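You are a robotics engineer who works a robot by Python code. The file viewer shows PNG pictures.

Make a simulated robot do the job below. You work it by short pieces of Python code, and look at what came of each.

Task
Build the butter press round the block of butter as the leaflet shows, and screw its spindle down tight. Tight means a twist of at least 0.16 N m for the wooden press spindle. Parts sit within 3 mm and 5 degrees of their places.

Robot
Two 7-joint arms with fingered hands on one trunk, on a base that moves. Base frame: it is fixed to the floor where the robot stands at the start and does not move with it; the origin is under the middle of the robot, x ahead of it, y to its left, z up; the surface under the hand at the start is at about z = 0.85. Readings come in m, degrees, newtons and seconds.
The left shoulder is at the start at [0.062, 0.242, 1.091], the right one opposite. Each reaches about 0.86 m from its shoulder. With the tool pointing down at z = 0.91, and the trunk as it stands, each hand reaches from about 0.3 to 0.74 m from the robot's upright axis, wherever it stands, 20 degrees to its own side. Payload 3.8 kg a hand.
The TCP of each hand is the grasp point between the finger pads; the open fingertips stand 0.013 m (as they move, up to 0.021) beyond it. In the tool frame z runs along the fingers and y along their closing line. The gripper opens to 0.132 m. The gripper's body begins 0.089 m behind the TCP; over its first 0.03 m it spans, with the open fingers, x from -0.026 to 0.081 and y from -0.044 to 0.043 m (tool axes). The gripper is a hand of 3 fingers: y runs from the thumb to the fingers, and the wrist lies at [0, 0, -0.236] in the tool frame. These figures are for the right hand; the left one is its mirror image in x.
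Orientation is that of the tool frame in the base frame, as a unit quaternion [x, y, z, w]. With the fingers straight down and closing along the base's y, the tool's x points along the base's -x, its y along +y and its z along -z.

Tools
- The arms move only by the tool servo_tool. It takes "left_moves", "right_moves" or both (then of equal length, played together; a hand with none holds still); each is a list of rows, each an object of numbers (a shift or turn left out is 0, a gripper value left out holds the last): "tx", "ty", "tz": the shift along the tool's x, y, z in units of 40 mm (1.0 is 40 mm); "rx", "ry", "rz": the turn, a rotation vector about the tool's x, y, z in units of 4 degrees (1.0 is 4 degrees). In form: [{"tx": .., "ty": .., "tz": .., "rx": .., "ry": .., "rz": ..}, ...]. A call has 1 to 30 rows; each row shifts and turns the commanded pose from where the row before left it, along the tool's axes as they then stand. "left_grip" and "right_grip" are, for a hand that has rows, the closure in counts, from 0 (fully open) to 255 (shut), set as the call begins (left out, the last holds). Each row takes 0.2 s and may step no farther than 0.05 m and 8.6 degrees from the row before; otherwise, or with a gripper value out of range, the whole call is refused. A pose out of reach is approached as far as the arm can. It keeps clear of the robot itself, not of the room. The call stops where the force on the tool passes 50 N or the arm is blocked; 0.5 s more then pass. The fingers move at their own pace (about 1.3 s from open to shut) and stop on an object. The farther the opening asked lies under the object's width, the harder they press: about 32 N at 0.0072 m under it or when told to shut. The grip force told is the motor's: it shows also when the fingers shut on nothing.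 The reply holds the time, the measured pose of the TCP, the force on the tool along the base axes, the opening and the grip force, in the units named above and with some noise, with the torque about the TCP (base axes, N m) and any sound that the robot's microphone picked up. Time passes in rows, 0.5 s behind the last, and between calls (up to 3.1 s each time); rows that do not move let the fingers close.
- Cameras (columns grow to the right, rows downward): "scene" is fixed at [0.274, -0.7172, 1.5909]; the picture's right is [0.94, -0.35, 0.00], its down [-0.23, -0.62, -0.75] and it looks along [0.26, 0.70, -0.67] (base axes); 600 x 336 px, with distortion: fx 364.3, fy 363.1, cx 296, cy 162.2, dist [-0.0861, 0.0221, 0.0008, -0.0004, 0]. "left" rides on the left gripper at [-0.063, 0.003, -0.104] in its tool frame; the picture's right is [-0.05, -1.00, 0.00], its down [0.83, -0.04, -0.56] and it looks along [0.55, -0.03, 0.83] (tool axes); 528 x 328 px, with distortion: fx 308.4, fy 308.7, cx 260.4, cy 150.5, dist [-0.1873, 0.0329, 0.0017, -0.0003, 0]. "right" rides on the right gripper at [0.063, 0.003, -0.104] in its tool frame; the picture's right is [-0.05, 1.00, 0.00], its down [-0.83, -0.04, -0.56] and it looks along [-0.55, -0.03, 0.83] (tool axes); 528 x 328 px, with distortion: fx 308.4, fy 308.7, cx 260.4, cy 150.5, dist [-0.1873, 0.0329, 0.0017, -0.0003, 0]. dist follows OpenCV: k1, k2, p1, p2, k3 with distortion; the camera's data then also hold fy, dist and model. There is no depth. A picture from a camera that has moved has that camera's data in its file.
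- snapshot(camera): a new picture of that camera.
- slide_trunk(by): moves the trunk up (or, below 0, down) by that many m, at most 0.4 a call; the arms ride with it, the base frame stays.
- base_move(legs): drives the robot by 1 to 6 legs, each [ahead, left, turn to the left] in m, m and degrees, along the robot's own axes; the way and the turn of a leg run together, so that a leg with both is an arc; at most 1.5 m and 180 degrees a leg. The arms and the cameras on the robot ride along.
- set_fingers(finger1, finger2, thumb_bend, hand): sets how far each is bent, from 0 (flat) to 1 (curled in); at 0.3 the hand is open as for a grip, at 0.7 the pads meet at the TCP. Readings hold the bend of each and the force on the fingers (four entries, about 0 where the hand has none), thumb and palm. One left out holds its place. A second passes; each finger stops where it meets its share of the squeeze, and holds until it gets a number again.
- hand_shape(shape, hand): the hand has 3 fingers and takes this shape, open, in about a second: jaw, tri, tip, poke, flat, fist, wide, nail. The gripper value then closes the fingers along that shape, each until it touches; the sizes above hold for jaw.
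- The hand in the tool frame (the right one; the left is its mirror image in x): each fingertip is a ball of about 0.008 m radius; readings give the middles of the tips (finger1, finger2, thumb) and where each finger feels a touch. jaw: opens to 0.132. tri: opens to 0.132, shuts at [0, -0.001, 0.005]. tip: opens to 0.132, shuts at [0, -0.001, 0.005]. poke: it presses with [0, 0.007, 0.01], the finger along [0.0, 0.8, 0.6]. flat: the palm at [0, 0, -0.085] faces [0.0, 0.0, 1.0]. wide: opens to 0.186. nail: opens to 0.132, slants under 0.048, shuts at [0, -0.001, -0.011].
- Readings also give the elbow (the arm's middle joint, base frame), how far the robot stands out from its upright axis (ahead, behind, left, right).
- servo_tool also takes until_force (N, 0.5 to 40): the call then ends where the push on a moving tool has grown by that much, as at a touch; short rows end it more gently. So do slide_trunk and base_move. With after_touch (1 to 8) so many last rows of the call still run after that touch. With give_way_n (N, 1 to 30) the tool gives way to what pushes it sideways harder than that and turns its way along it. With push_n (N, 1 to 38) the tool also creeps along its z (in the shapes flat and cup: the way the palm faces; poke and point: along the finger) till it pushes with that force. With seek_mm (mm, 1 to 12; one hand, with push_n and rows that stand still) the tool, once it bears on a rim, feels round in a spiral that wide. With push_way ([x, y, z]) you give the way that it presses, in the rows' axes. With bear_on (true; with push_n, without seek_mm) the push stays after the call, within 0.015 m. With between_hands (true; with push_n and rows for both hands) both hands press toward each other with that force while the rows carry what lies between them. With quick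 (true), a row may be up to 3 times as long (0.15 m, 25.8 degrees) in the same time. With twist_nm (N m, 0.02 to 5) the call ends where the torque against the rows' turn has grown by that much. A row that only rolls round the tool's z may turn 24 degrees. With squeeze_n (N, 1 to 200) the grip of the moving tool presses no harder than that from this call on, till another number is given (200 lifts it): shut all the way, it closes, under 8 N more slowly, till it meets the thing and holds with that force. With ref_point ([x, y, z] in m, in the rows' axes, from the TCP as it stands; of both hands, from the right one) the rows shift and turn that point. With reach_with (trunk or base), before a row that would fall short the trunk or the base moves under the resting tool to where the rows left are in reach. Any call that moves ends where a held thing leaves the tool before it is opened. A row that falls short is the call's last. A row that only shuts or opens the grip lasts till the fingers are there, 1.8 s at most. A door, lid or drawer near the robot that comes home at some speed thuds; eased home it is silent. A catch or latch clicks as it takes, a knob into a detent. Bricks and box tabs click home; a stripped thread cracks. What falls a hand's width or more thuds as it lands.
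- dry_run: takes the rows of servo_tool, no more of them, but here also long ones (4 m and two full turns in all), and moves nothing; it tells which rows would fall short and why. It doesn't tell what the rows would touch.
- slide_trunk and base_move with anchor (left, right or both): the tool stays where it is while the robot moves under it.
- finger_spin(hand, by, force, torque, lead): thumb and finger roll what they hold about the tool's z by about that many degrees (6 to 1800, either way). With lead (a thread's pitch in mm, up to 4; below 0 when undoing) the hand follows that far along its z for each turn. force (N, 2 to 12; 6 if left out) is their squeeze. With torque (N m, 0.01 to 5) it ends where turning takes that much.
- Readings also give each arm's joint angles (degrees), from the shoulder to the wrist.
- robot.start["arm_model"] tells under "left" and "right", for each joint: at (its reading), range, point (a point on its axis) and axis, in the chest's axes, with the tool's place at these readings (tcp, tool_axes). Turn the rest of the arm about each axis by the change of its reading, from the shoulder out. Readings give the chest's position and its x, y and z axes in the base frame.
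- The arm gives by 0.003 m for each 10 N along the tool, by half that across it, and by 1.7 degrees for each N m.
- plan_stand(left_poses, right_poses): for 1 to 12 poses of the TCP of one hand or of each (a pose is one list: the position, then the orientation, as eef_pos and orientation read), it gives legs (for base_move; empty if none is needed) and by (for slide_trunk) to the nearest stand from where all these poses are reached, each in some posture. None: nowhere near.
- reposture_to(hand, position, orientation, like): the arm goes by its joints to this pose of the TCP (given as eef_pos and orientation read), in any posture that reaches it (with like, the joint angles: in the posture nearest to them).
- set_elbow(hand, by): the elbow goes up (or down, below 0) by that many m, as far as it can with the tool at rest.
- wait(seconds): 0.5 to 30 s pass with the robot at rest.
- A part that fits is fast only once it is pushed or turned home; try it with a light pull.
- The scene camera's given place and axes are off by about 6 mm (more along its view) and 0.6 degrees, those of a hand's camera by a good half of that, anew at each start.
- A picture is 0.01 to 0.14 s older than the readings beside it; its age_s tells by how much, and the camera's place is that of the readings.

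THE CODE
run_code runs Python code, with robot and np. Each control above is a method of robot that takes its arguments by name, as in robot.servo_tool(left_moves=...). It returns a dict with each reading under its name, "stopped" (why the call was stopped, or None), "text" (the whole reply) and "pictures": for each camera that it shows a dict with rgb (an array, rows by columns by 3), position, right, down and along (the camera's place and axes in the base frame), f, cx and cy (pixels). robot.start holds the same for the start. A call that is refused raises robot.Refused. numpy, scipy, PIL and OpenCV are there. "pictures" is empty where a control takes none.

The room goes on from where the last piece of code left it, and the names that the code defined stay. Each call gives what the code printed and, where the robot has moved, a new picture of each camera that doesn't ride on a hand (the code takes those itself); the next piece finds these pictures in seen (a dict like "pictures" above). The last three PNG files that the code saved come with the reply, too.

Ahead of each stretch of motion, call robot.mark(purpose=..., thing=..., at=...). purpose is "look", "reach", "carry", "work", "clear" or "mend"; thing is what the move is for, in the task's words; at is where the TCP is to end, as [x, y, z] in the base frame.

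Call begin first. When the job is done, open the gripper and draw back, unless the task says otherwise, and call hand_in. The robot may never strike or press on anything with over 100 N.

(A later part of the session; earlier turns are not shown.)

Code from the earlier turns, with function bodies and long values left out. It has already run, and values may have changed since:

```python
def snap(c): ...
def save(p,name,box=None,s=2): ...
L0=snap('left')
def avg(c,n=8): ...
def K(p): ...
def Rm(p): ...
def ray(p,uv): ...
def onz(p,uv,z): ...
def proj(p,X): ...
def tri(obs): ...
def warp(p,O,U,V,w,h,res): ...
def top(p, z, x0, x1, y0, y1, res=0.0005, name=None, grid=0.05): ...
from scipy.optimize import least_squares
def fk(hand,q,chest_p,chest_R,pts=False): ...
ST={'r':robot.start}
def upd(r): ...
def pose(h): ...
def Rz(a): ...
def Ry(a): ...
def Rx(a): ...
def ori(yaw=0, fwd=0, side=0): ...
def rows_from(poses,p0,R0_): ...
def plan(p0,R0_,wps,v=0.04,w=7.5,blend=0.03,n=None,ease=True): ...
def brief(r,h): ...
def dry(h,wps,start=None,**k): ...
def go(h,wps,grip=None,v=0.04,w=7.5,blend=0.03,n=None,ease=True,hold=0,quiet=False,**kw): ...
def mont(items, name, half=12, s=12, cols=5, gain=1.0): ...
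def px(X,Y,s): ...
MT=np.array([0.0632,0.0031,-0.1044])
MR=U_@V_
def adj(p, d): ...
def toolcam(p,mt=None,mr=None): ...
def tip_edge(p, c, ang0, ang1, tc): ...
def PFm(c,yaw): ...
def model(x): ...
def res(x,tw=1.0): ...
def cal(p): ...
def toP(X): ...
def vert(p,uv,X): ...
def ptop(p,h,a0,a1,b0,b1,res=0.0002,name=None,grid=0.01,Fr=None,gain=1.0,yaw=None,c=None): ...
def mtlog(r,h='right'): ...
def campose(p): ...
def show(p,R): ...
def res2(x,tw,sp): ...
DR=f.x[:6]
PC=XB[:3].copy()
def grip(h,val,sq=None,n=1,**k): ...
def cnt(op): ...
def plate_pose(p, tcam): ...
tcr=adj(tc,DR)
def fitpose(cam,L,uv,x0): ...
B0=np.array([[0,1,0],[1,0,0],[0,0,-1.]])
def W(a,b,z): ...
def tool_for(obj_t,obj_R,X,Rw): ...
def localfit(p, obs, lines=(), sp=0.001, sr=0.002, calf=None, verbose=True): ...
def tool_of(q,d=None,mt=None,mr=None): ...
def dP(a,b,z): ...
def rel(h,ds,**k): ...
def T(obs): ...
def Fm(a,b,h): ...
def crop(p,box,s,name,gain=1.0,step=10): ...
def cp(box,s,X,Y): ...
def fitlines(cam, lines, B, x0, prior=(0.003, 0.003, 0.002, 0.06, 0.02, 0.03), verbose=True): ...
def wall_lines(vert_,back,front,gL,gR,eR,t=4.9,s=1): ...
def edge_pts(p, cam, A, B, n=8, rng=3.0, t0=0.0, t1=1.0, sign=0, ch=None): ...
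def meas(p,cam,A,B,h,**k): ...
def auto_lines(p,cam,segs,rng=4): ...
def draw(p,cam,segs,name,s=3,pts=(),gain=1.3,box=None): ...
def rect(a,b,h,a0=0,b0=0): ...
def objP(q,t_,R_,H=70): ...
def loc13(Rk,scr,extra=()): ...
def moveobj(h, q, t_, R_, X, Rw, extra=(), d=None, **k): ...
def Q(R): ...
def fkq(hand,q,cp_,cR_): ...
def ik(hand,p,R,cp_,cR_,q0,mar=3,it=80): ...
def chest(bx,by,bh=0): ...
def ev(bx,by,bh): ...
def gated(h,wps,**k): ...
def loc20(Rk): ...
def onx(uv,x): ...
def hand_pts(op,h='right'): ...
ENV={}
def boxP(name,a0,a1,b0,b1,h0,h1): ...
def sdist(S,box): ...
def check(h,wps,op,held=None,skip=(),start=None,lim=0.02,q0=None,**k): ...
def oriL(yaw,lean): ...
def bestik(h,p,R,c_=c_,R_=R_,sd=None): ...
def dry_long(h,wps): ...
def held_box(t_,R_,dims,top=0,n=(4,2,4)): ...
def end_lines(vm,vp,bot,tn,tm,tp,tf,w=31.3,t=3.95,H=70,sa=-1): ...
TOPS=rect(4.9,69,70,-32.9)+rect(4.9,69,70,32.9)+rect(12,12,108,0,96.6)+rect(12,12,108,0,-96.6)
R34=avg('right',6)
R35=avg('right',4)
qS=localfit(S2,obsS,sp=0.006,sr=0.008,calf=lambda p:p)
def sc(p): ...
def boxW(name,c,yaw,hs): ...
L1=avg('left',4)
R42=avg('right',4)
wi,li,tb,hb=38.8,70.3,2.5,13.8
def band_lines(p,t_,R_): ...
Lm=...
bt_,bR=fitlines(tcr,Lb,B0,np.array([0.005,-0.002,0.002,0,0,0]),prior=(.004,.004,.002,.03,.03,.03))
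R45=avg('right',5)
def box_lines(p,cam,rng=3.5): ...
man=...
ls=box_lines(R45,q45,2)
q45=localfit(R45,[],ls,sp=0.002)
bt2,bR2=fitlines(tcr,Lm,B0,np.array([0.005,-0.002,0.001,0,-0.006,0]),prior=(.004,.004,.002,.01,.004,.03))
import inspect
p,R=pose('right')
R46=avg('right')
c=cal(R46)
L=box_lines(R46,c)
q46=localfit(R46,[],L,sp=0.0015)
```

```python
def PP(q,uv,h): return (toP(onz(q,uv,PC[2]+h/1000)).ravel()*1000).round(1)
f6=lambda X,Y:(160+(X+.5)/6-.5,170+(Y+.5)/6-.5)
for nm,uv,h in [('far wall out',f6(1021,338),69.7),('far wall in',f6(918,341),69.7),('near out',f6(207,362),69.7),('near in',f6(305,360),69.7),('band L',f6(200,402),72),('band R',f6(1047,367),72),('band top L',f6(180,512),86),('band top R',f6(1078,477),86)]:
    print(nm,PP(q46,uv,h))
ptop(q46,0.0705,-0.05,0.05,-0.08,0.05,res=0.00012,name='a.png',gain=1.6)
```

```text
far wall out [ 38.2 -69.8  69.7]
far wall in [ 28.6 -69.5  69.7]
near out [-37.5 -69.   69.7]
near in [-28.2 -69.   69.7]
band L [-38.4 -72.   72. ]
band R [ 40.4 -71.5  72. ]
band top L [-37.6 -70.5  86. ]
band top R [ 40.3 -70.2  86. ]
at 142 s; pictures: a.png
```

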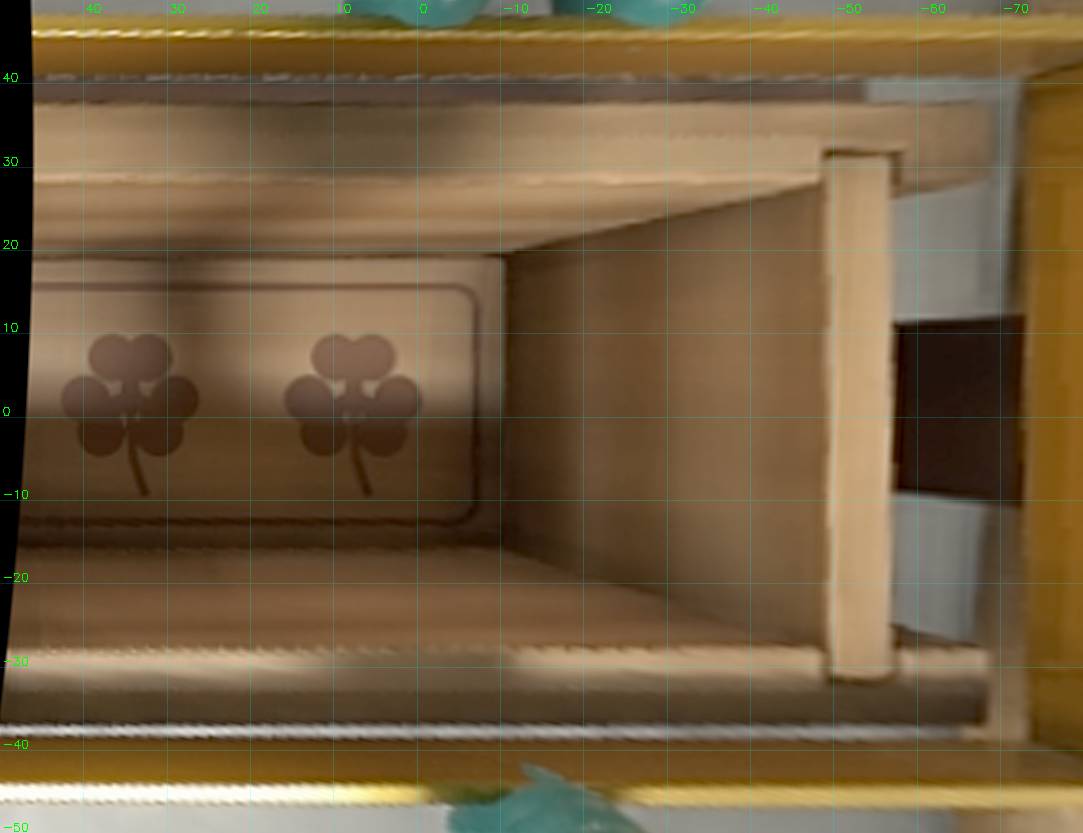

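```python
r=rel('right',[(dP(-0.6,0.4,-0.6),Rz(0.1)),dP(0,0,-8)],v=0.002,blend=0.0005,ease=False,until_force=3)
R47=avg('right'); save(R47,'a.png',s=2.5)
```

```text
right t=142.9 p=[ 0.503  -0.1448  0.9481] yaw=-79.9 fwd=-0.3 side=-0.1 F=[0.7, 0.3, -1.3] M=[-0.01, 0.04, -0.01] open=0.076 gf=14.3 ff=[6.5, 6.4, 0.0, 0.0, 13.0, 0.1] q=[132.9, 86.8, -100.4, 126.6, 108.3, -78.4, 52.8] elb=[0.3465, -0.3968, 1.2322] stopped=None
    ["right joints allow a turn about the tool's z of: [120.0, -220.0]"]
at 143 s; pictures: scene, a.png
```

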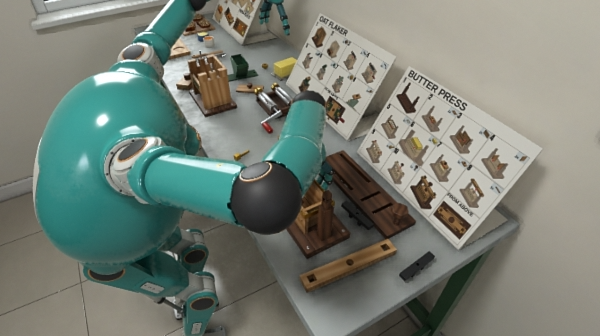

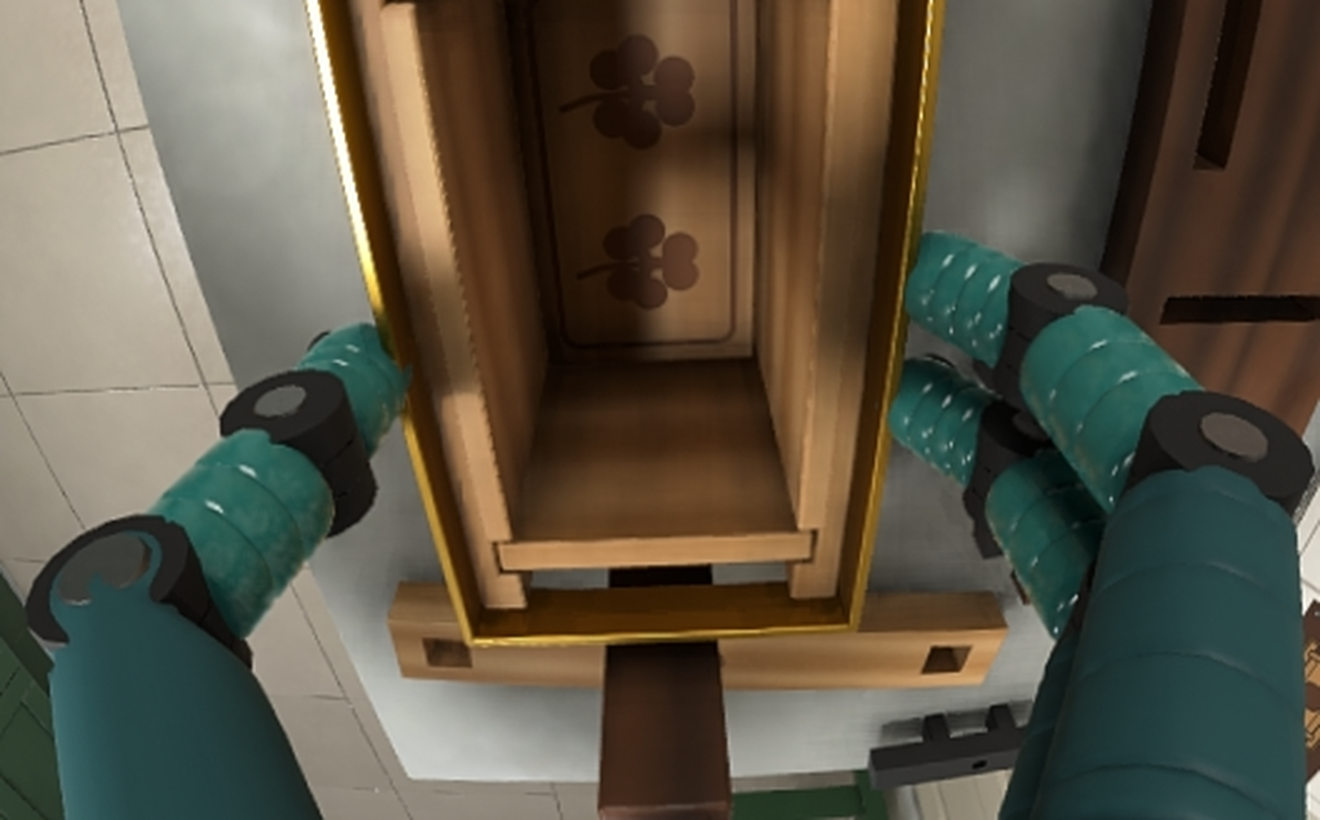

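```python
r=rel('right',[dP(0,0,-20)],v=0.003,ease=False,until_force=4)
R48=avg('right'); save(R48,'a.png',s=2.5)
```

```text
right t=145.0 p=[ 0.5024 -0.1431  0.9329] yaw=-79.9 fwd=-0.4 side=-0.0 F=[-0.5, -0.7, -0.1] M=[-0.02, -0.02, 0.01] open=0.076 gf=13.6 ff=[6.7, 6.9, 0.0, 0.1, 13.6, 0.0] q=[130.8, 86.4, -100.9, 127.4, 106.1, -76.5, 53.5] elb=[0.3479, -0.3942, 1.228] stopped=stopped in row 7 (right hand): the force on the tool changed by as much as was asked; the commanded pose now lies on the row's line, as far along as the tool got
    ["right joints allow a turn about the tool's z of: [120.0, -220.0]", "stopped in row 7 (right hand): the force on the tool changed by as much as was asked; the commanded pose now lies on the row's line, as far along as the tool got"]
at 145 s; pictures: scene, a.png
```

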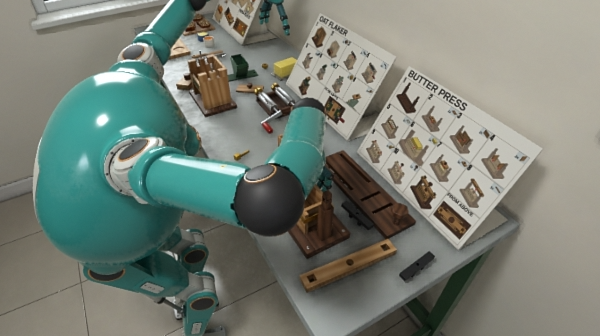

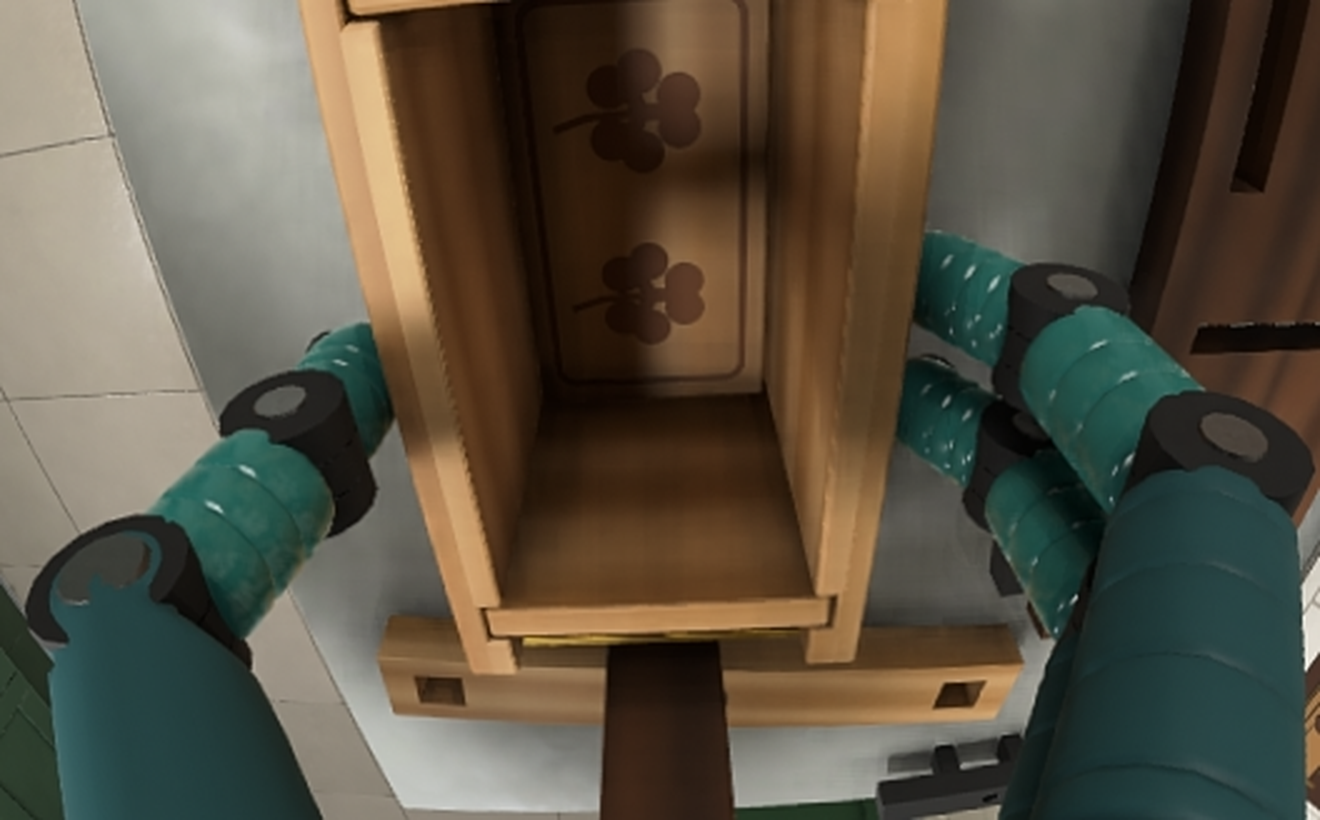

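```python
c=cal(R48)
ptop(c,-0.004,-0.10,0.18,-0.26,-0.12,res=0.0003,name='a.png',gain=1.3)
for n_,nm in [(R34,'b.png'),(R35,'c.png')]:
    ptop(cal(n_),-0.004,-0.12,0.18,-0.28,-0.12,res=0.0003,name=nm,gain=1.3)
print(ENV.keys())
```

```text
dict_keys(['table', 'base', 'postL', 'tenonL', 'postR', 'tenonR', 'wallN', 'wallF', 'knob', 'rack', 'drawer', 'flaker', 'leaflet', 'leaflet2', 'endL', 'endR', 'hopper', 'rollers'])
at 145 s; pictures: a.png, b.png, c.png
```

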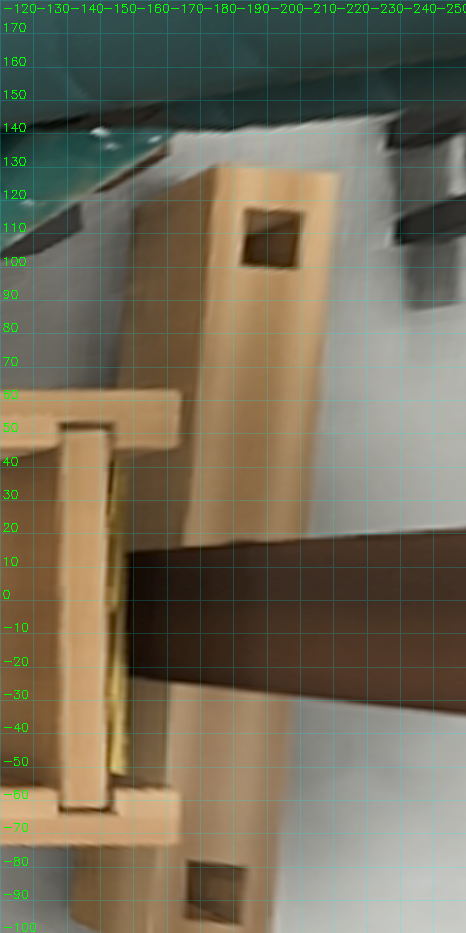

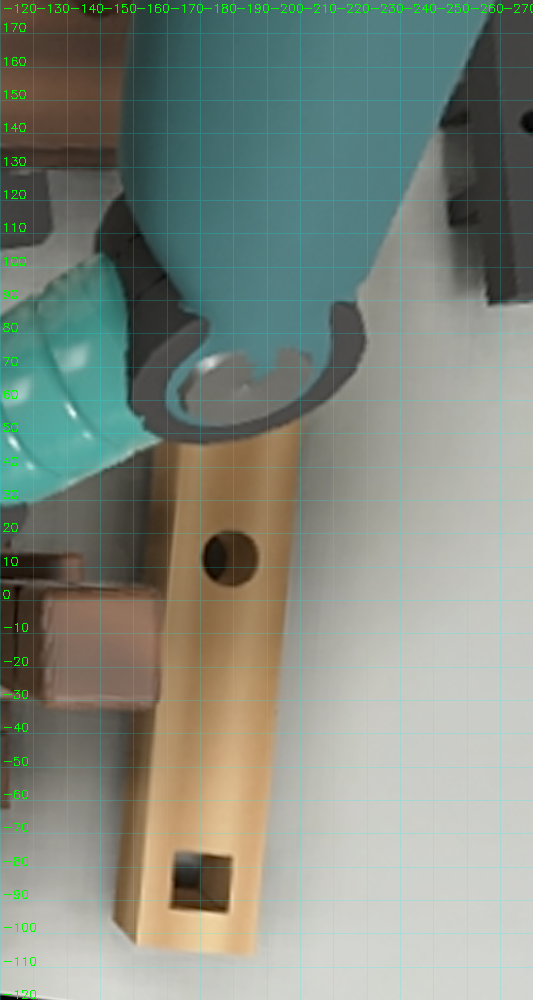

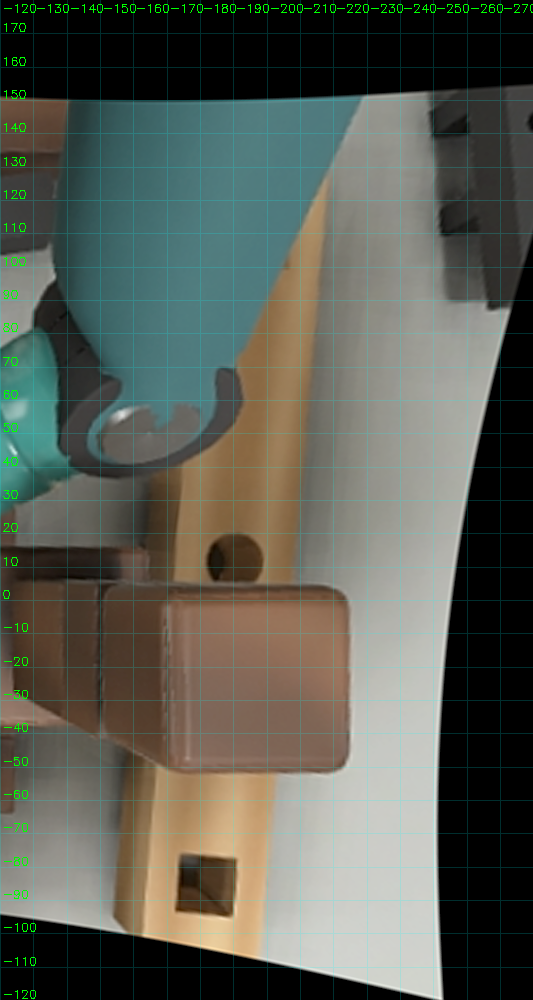

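```python
def viaw(c,a,b,h): return proj(c,Fm(a,b,h))[0]
c48,c34,c35=cal(R48),cal(R34),cal(R35)
X,e=tri([(c48,viaw(c48,-87.5,-174.5,-4)),(c34,viaw(c34,-84.5,-170.3,-4)),(c35,viaw(c35,-85.3,-172,-4))]); print(toP(X)*1000,e)
for h in (-2,-1,0):
    print(h,PP(c48,viaw(c48,108.5,-191.7,-4),h),PP(c48,viaw(c48,-87.5,-174.5,-4),h),PP(c34,viaw(c34,-84.5,-170.3,-4),h),PP(c34,viaw(c34,12.6,-179,-4),h),PP(c35,viaw(c35,12.5,-180.5,-4),h))
print(ENV['postR'],ENV['tenonR'],ENV['base'])
print(DR)
save(L1,'a.png',s=2.5)
```

```text
[ -84.20613503 -169.4357296    -0.49011052] [array([ 1.5, -0.1]), array([-0.6, -0.9]), array([ 0.9, -0.7])]
-2 [ 107.2 -188.7   -2. ] [ -86.4 -171.7   -2. ] [ -83.8 -169.5   -2. ] [  12.6 -178.1   -2. ] [  12.4 -179.4   -2. ]
-1 [ 106.5 -187.2   -1. ] [ -85.9 -170.3   -1. ] [ -83.5 -169.1   -1. ] [  12.6 -177.7   -1. ] [  12.4 -178.8   -1. ]
0 [ 105.9 -185.7    0. ] [ -85.4 -168.9    0. ] [ -83.1 -168.6    0. ] [  12.6 -177.2    0. ] [  12.4 -178.3    0. ]
(array([ 0.51705461, -0.23211611,  0.92589045]), array([[ 0.98526382, -0.17104154,  0.        ],
       [ 0.17104154,  0.98526382,  0.        ],
       [ 0.        ,  0.        ,  1.        ]]), array([0.012, 0.012, 0.054])) (array([ 0.51705461, -0.23211611,  1.00139045]), array([[ 0.98526382, -0.17104154,  0.        ],
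       [ 0.17104154,  0.98526382,  0.        ],
       [ 0.        ,  0.        ,  1.        ]]), array([0.0085, 0.0085, 0.0215])) (array([ 0.500532  , -0.13693963,  0.86089045]), array([[ 0.98526382, -0.17104154,  0.        ],
       [ 0.17104154,  0.98526382,  0.        ],
       [ 0.        ,  0.        ,  1.        ]]), array([0.061, 0.121, 0.011]))
[-0.00193336 -0.00356524  0.00122807  0.00835289  0.00895571  0.00237425]
at 145 s; pictures: a.png
```

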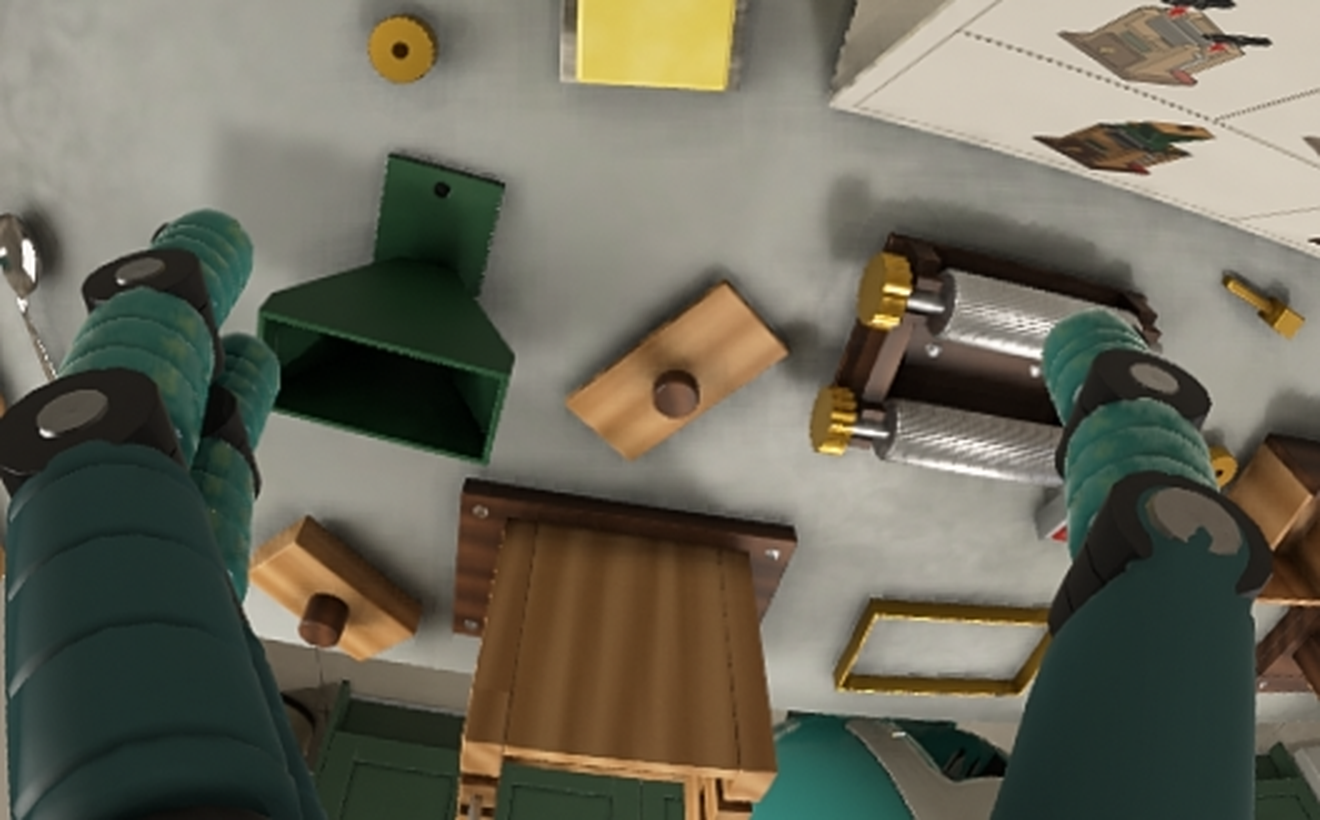

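```python
L2=avg('left',10)
r=ST['r']; print(r['left_fingertips'],r['left_eef_pos'],r['left_orientation'],r['right_fingertips'])
pl,Rl=pose('left')
print((L2['position']-pl)@Rl, Rm(L2)@Rl)
print(MT,MR)
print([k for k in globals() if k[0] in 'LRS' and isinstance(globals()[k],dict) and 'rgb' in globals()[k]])
save(L0,'a.png',s=2.5); save(L2,'b.png',s=2.5)
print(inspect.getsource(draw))
```

```text
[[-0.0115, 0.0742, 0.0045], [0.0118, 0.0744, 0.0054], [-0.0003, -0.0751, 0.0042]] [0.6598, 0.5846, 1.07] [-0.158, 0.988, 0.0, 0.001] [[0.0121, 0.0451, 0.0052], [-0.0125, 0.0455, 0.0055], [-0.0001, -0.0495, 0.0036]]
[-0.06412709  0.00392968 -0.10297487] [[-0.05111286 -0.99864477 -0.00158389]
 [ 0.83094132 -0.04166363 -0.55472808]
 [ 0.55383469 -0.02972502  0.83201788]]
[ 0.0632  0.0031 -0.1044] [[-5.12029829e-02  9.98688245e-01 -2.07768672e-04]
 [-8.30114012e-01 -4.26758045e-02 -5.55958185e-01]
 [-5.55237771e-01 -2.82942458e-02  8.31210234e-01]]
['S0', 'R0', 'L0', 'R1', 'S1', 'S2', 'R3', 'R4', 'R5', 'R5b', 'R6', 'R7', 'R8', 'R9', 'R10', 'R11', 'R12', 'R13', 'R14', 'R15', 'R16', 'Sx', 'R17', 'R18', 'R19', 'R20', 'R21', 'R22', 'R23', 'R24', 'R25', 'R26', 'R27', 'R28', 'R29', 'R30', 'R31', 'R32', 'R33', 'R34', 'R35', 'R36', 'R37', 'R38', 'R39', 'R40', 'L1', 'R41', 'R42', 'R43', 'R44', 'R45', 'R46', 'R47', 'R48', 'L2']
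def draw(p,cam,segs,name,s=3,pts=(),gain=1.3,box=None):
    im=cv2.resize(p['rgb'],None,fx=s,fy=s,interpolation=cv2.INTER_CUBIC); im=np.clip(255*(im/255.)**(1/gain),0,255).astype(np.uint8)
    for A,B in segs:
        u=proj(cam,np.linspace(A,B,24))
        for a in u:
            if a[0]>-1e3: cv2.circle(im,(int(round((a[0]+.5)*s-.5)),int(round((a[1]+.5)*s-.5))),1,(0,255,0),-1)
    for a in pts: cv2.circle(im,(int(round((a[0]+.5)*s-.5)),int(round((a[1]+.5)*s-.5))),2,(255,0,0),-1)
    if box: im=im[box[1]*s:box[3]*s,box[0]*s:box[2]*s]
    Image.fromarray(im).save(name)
at 145 s; pictures: a.png, b.png
```

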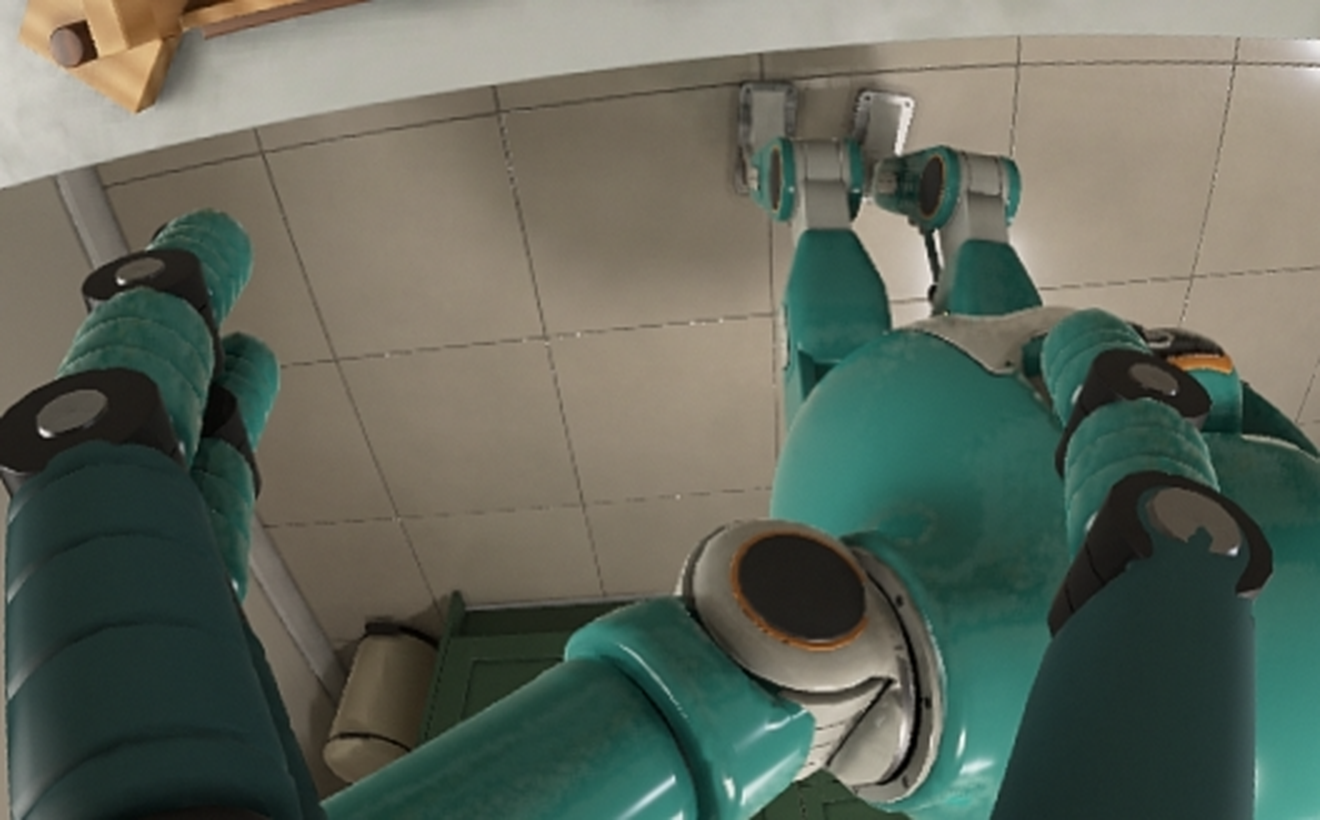

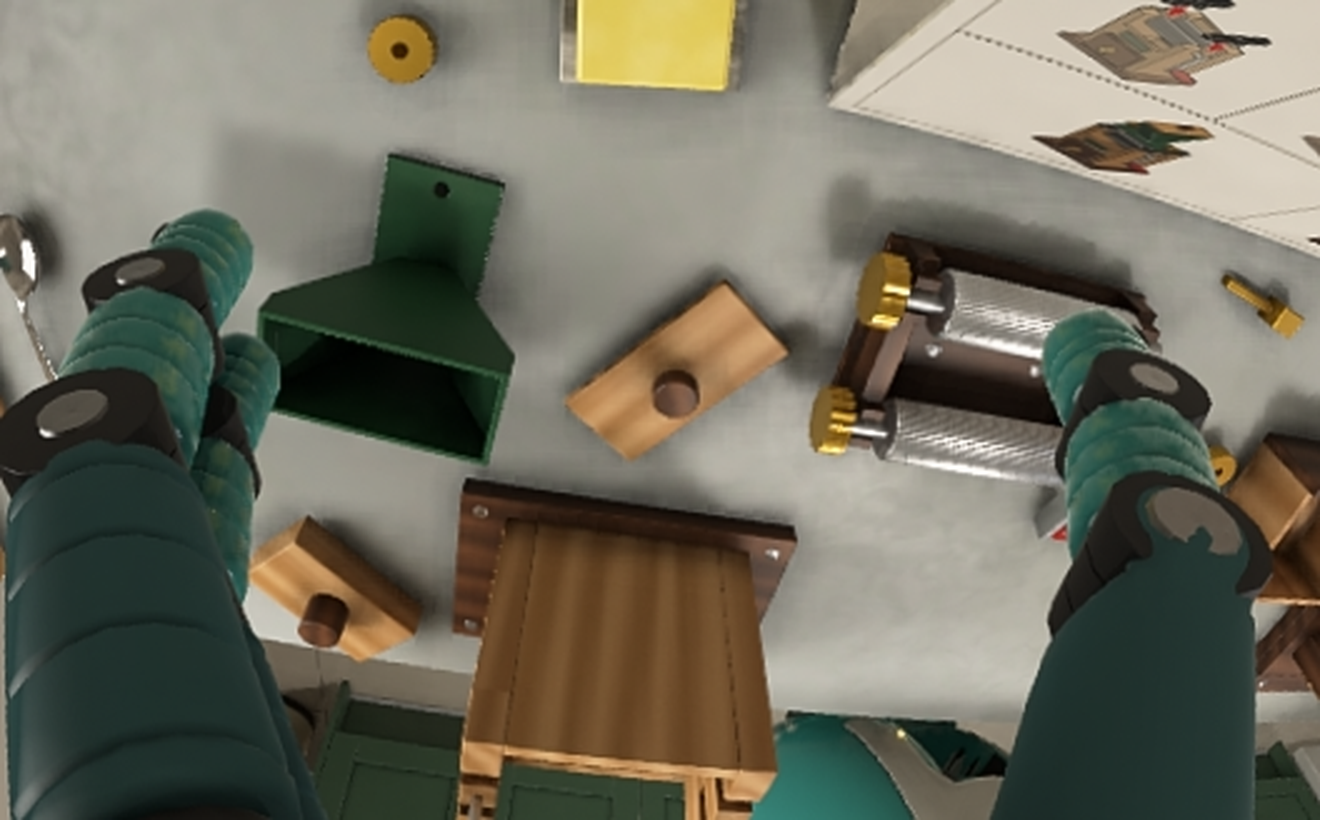

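```python
MTL=MT*np.array([-1,1,1]); MRL=np.array([MR[0]*np.array([1,-1,-1]),MR[1]*np.array([-1,1,1]),MR[2]*np.array([-1,1,1])])
print(np.linalg.det(MRL),np.linalg.det(np.array(MR)))
tl0=toolcam(L2,MTL,MRL)
tipsL=[np.array(x) for x in ([-0.012,0.0743,0.005],[0.012,0.0743,0.005],[0,-0.075,0.004])]
print([proj(tl0,t)[0] for t in tipsL])
E=[tip_edge(L2,tipsL[0],-110,20,tl0),tip_edge(L2,tipsL[1],-90,20,tl0),tip_edge(L2,tipsL[2],-200,-80,tl0)]
draw(L2,tl0,[],'a.png',s=3,pts=np.vstack(E+[proj(tl0,t) for t in tipsL]))
save(L1,'b.png',(310,90,528,300),5)
save(R42,'c.png',s=2.5)
```

```text
1.0000000000000002 1.0000000000000002
[array([81.05273452, 98.71375521]), array([ 93.73147063, 147.4766835 ]), array([430.29639641, 140.51532869])]
at 145 s; pictures: a.png, b.png, c.png
```

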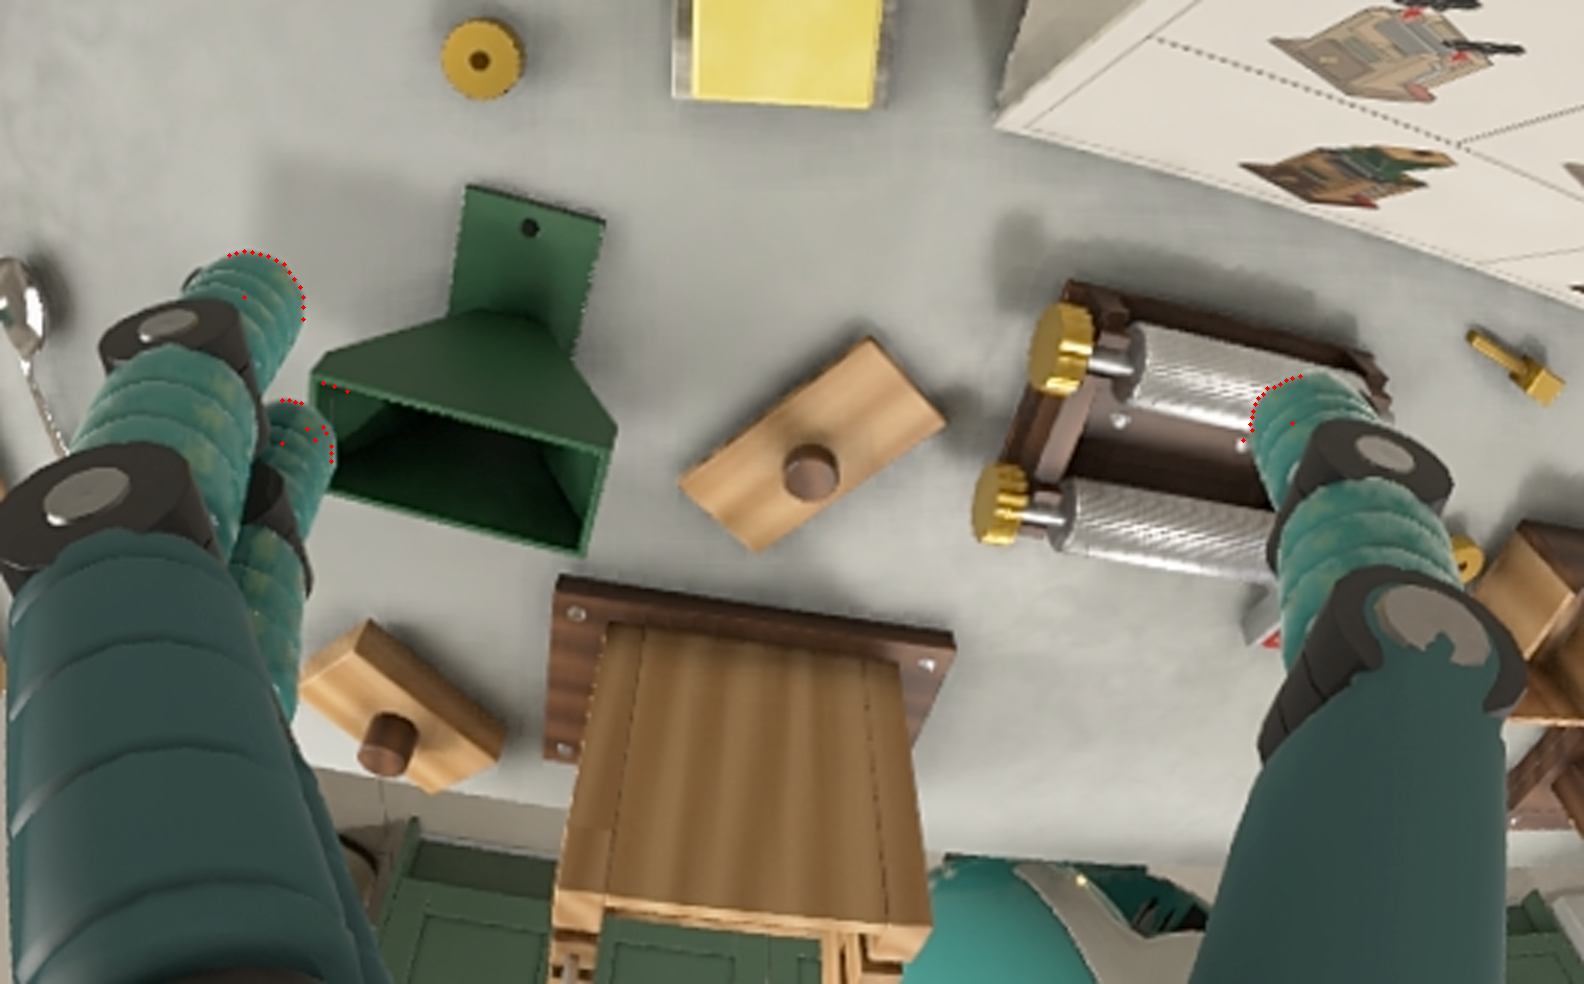

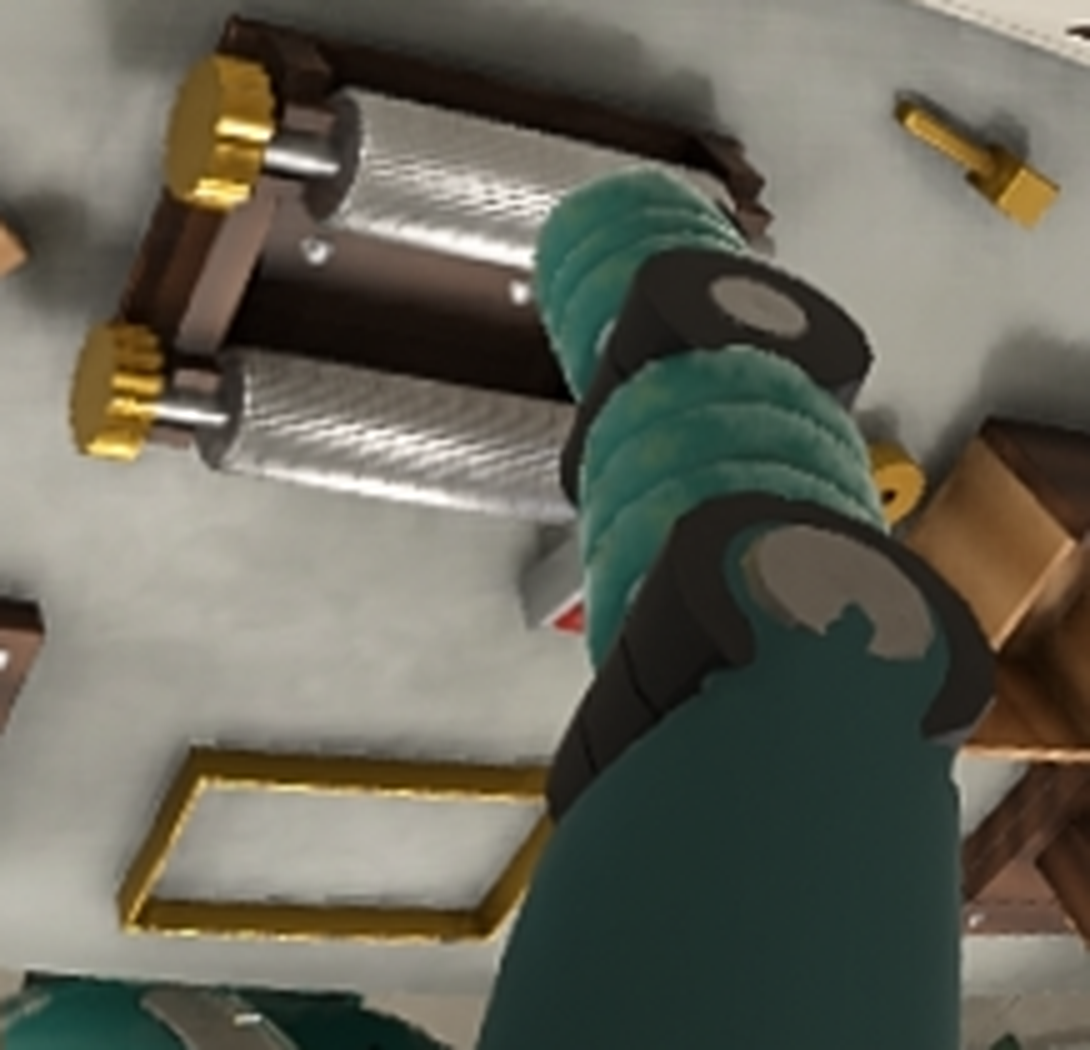

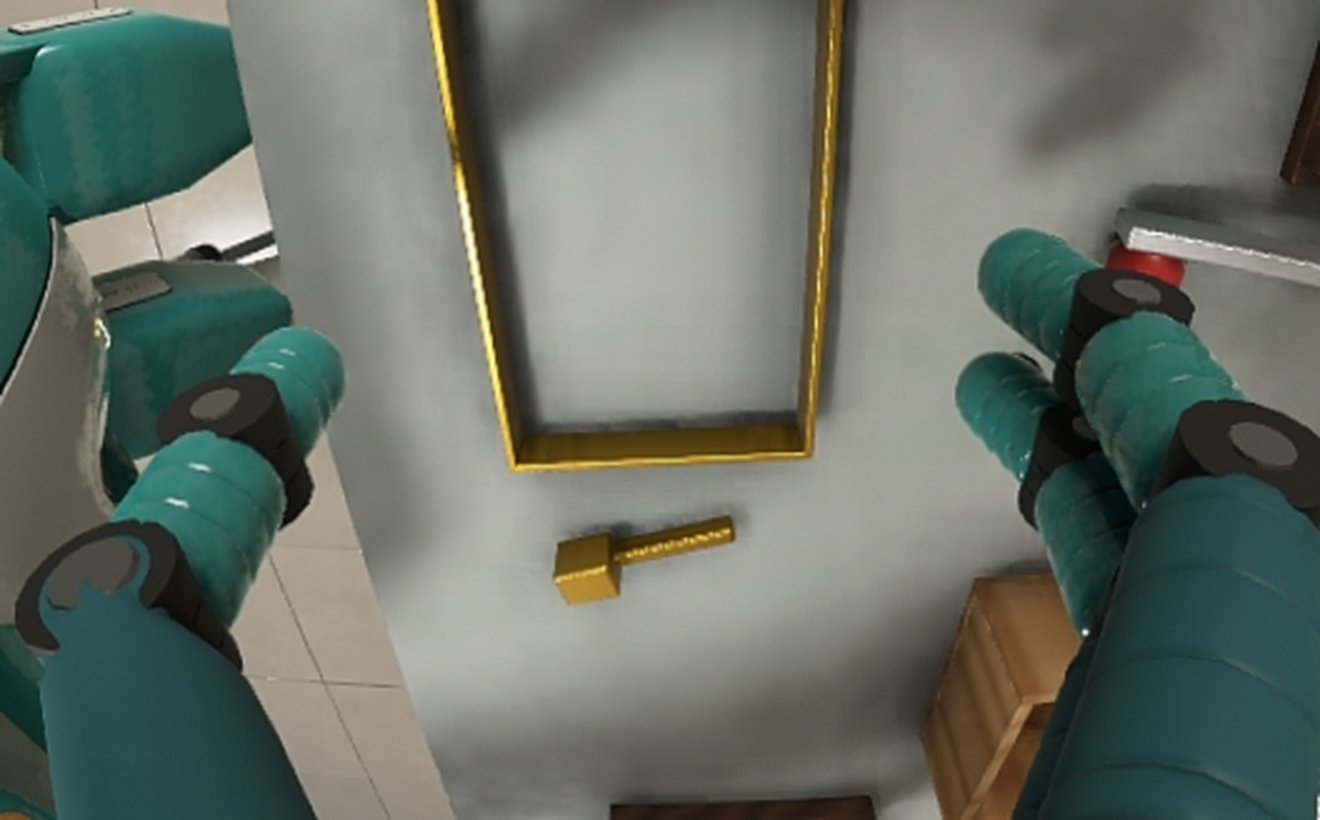

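```python
c42=cal(R42)
A=onz(c42,px(511,469,2.5),0.864); Bf=onz(c42,px(813,456,2.5),0.864); A2=onz(c42,px(426,2,2.5),0.864)
u=(A2-A)/np.linalg.norm(A2-A); print(A,Bf,u,np.linalg.norm(Bf-A))
f5=lambda X,Y:(310+(X+.5)/5-.5,90+(Y+.5)/5-.5)
obsL=[(A,f5(487,940)),(A+u*0.1455,f5(122,931)),(Bf+u*0.1455-[0,0,0.014],f5(191,745)),(Fm(-50,107.8,0.5),f5(975,918))]
E1=np.vstack([E[1][:3],E[1][-4:]]); Eg=[E[0][1:],E1,E[2][2:]]
def rsL(d):
    r=list(d[:3]/0.004)+list(d[3:]/0.007)
    t=adj(tl0,d)
    for c_,e in zip(tipsL,Eg):
        v=c_-t['position']; D=ray(t,e); r+=list((np.linalg.norm(np.cross(D,v),axis=1)-0.008)/0.0004)
    q=adj(L1,d)
    for X,uv in obsL: r+=list((proj(q,X)[0]-np.array(uv))/1.0)
    return np.array(r)
ff=least_squares(rsL,np.zeros(6),x_scale=1e-3,loss='soft_l1'); DL=ff.x; print(DL,ff.fun.round(1))
tcl=adj(tl0,DL); calL=lambda p:adj(p,DL); LD=(DL,MTL,MRL)
print(tcl['position'])
cl=calL(L2)
for z in (0.89,0.895,0.90,0.905):
    a_,b_=onz(cl,px(693,98,3),z),onz(cl,px(870,107,3),z); print(z,a_.round(4),b_.round(4),np.linalg.norm(a_-b_))
print('wrapper',onz(cl,px(673,98,3),0.851),onz(cl,px(887,107,3),0.851))
Sn=avg('scene',10); save(Sn,'a.png',(255,45,315,95),16)
```

```text
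[0.3645597  0.18038181 0.864     ] [0.4448452  0.19836208 0.864     ] [-0.22634562  0.97404705  0.        ] 0.08227425433998467
[-0.00099403 -0.00178911  0.00190345 -0.00111335  0.00086569  0.00253819] [-0.2 -0.4  0.5 -0.2  0.1  0.4 -1.6 -0.9 -0.7 -0.7 -0.3  0.   0.7  0.1
  0.4  0.8  0.9  0.5  0.9  0.7  0.7  0.7 -6.4 -1.3 -1.6 -1.5 -0.5 -0.6
 -0.3  0.2  0.6  0.1  0.8 -0.2 -0.5 -0.1  0.2  0.6  0.6 -0.2  0.   0.1
 -0.2  0.5 -0.2 -0.1]
[-0.0635774   0.00411522 -0.10182337]
0.89 [0.6543 0.6116 0.89  ] [0.6707 0.5613 0.89  ] 0.05287136672338127
0.895 [0.6555 0.6115 0.895 ] [0.6716 0.5622 0.895 ] 0.051928994353577194
0.9 [0.6567 0.6115 0.9   ] [0.6724 0.563  0.9   ] 0.05098662198377334
0.905 [0.6578 0.6115 0.905 ] [0.6733 0.5639 0.905 ] 0.05004424961396938
wrapper [0.64297152 0.61827644 0.851     ] [0.66609627 0.54921725 0.851     ]
at 145 s; pictures: a.png
```

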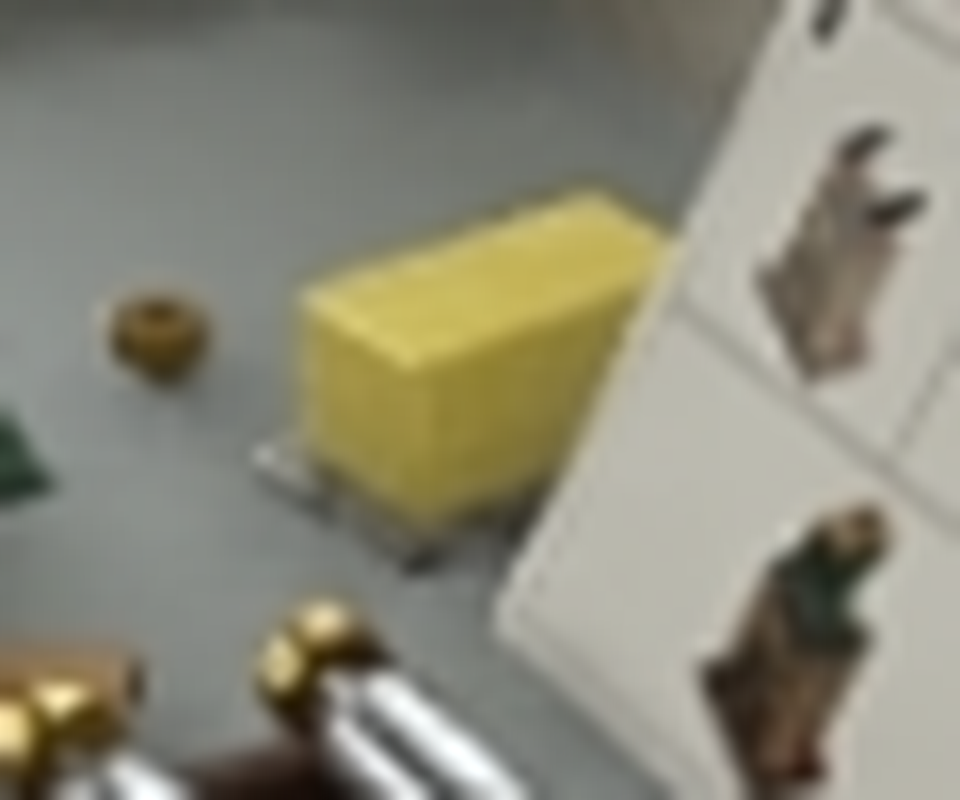

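```python
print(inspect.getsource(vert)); print(type(sc), type(qS))
S_=sc(Sn) if callable(sc) else sc
f16=lambda X,Y:(255+(X+.5)/16-.5,45+(Y+.5)/16-.5)
for a_,b_ in [((693,98),(298,297)),((870,107),(418,370))]:
    print(tri([(cl,px(*a_,3)),(S_,f16(*b_))]))
print('bottom',onz(S_,f16(425,540),0.851), onz(S_,f16(310,455),0.851))
for z in (0.895,0.9,0.905): print(z,[onz(S_,f16(*u),z).round(4) for u in [(298,297),(418,370),(595,188),(700,255)]])
# leaflet plane
print(onz(cl,px(997,125,3),0.85),onz(cl,px(1584,310,3),0.85))
print(ENV['leaflet'],ENV['leaflet2'],ENV['hopper'],ENV['flaker'])
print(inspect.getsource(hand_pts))
save(Sn,'a.png',(200,0,420,150),6)
```

```text
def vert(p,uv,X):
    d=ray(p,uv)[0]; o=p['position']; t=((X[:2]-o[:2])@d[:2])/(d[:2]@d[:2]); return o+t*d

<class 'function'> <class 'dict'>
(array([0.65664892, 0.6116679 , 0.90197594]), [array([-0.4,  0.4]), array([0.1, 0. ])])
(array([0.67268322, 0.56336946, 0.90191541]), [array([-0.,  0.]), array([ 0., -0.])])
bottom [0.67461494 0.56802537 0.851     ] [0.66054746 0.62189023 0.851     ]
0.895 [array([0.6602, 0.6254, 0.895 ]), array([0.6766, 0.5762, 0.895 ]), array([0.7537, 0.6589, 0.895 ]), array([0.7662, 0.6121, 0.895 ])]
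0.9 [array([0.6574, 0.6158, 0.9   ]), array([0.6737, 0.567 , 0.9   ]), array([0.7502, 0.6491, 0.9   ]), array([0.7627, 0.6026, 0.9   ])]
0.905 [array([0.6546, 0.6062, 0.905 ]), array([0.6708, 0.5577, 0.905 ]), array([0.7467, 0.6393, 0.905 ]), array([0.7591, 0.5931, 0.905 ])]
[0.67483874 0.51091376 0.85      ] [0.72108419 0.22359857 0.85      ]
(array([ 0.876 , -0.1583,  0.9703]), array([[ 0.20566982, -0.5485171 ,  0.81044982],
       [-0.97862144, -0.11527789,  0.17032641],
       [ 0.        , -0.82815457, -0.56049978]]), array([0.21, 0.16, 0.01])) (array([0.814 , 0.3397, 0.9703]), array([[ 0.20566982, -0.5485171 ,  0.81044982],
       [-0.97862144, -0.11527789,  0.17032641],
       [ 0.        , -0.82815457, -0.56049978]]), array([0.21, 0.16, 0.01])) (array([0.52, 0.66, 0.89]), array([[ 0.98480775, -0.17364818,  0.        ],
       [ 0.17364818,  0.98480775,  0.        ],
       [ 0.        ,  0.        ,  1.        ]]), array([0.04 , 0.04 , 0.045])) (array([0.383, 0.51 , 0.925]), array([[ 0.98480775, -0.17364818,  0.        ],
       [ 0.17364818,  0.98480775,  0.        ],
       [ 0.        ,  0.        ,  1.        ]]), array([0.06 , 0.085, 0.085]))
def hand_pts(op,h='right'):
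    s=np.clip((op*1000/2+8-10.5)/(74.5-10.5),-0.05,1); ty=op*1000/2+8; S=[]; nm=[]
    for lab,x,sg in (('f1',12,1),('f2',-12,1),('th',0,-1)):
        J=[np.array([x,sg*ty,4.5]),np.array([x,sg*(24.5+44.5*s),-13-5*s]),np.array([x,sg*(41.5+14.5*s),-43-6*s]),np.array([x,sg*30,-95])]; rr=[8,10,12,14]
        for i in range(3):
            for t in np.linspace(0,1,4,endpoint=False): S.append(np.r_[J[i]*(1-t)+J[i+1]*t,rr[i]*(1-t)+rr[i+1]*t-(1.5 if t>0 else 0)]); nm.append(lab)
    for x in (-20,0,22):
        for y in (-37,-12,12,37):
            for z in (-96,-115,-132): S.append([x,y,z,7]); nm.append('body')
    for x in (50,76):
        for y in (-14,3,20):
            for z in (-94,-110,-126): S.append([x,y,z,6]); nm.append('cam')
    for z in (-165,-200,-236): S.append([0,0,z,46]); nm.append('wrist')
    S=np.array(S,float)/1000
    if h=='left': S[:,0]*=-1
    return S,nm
at 145 s; pictures: a.png
```

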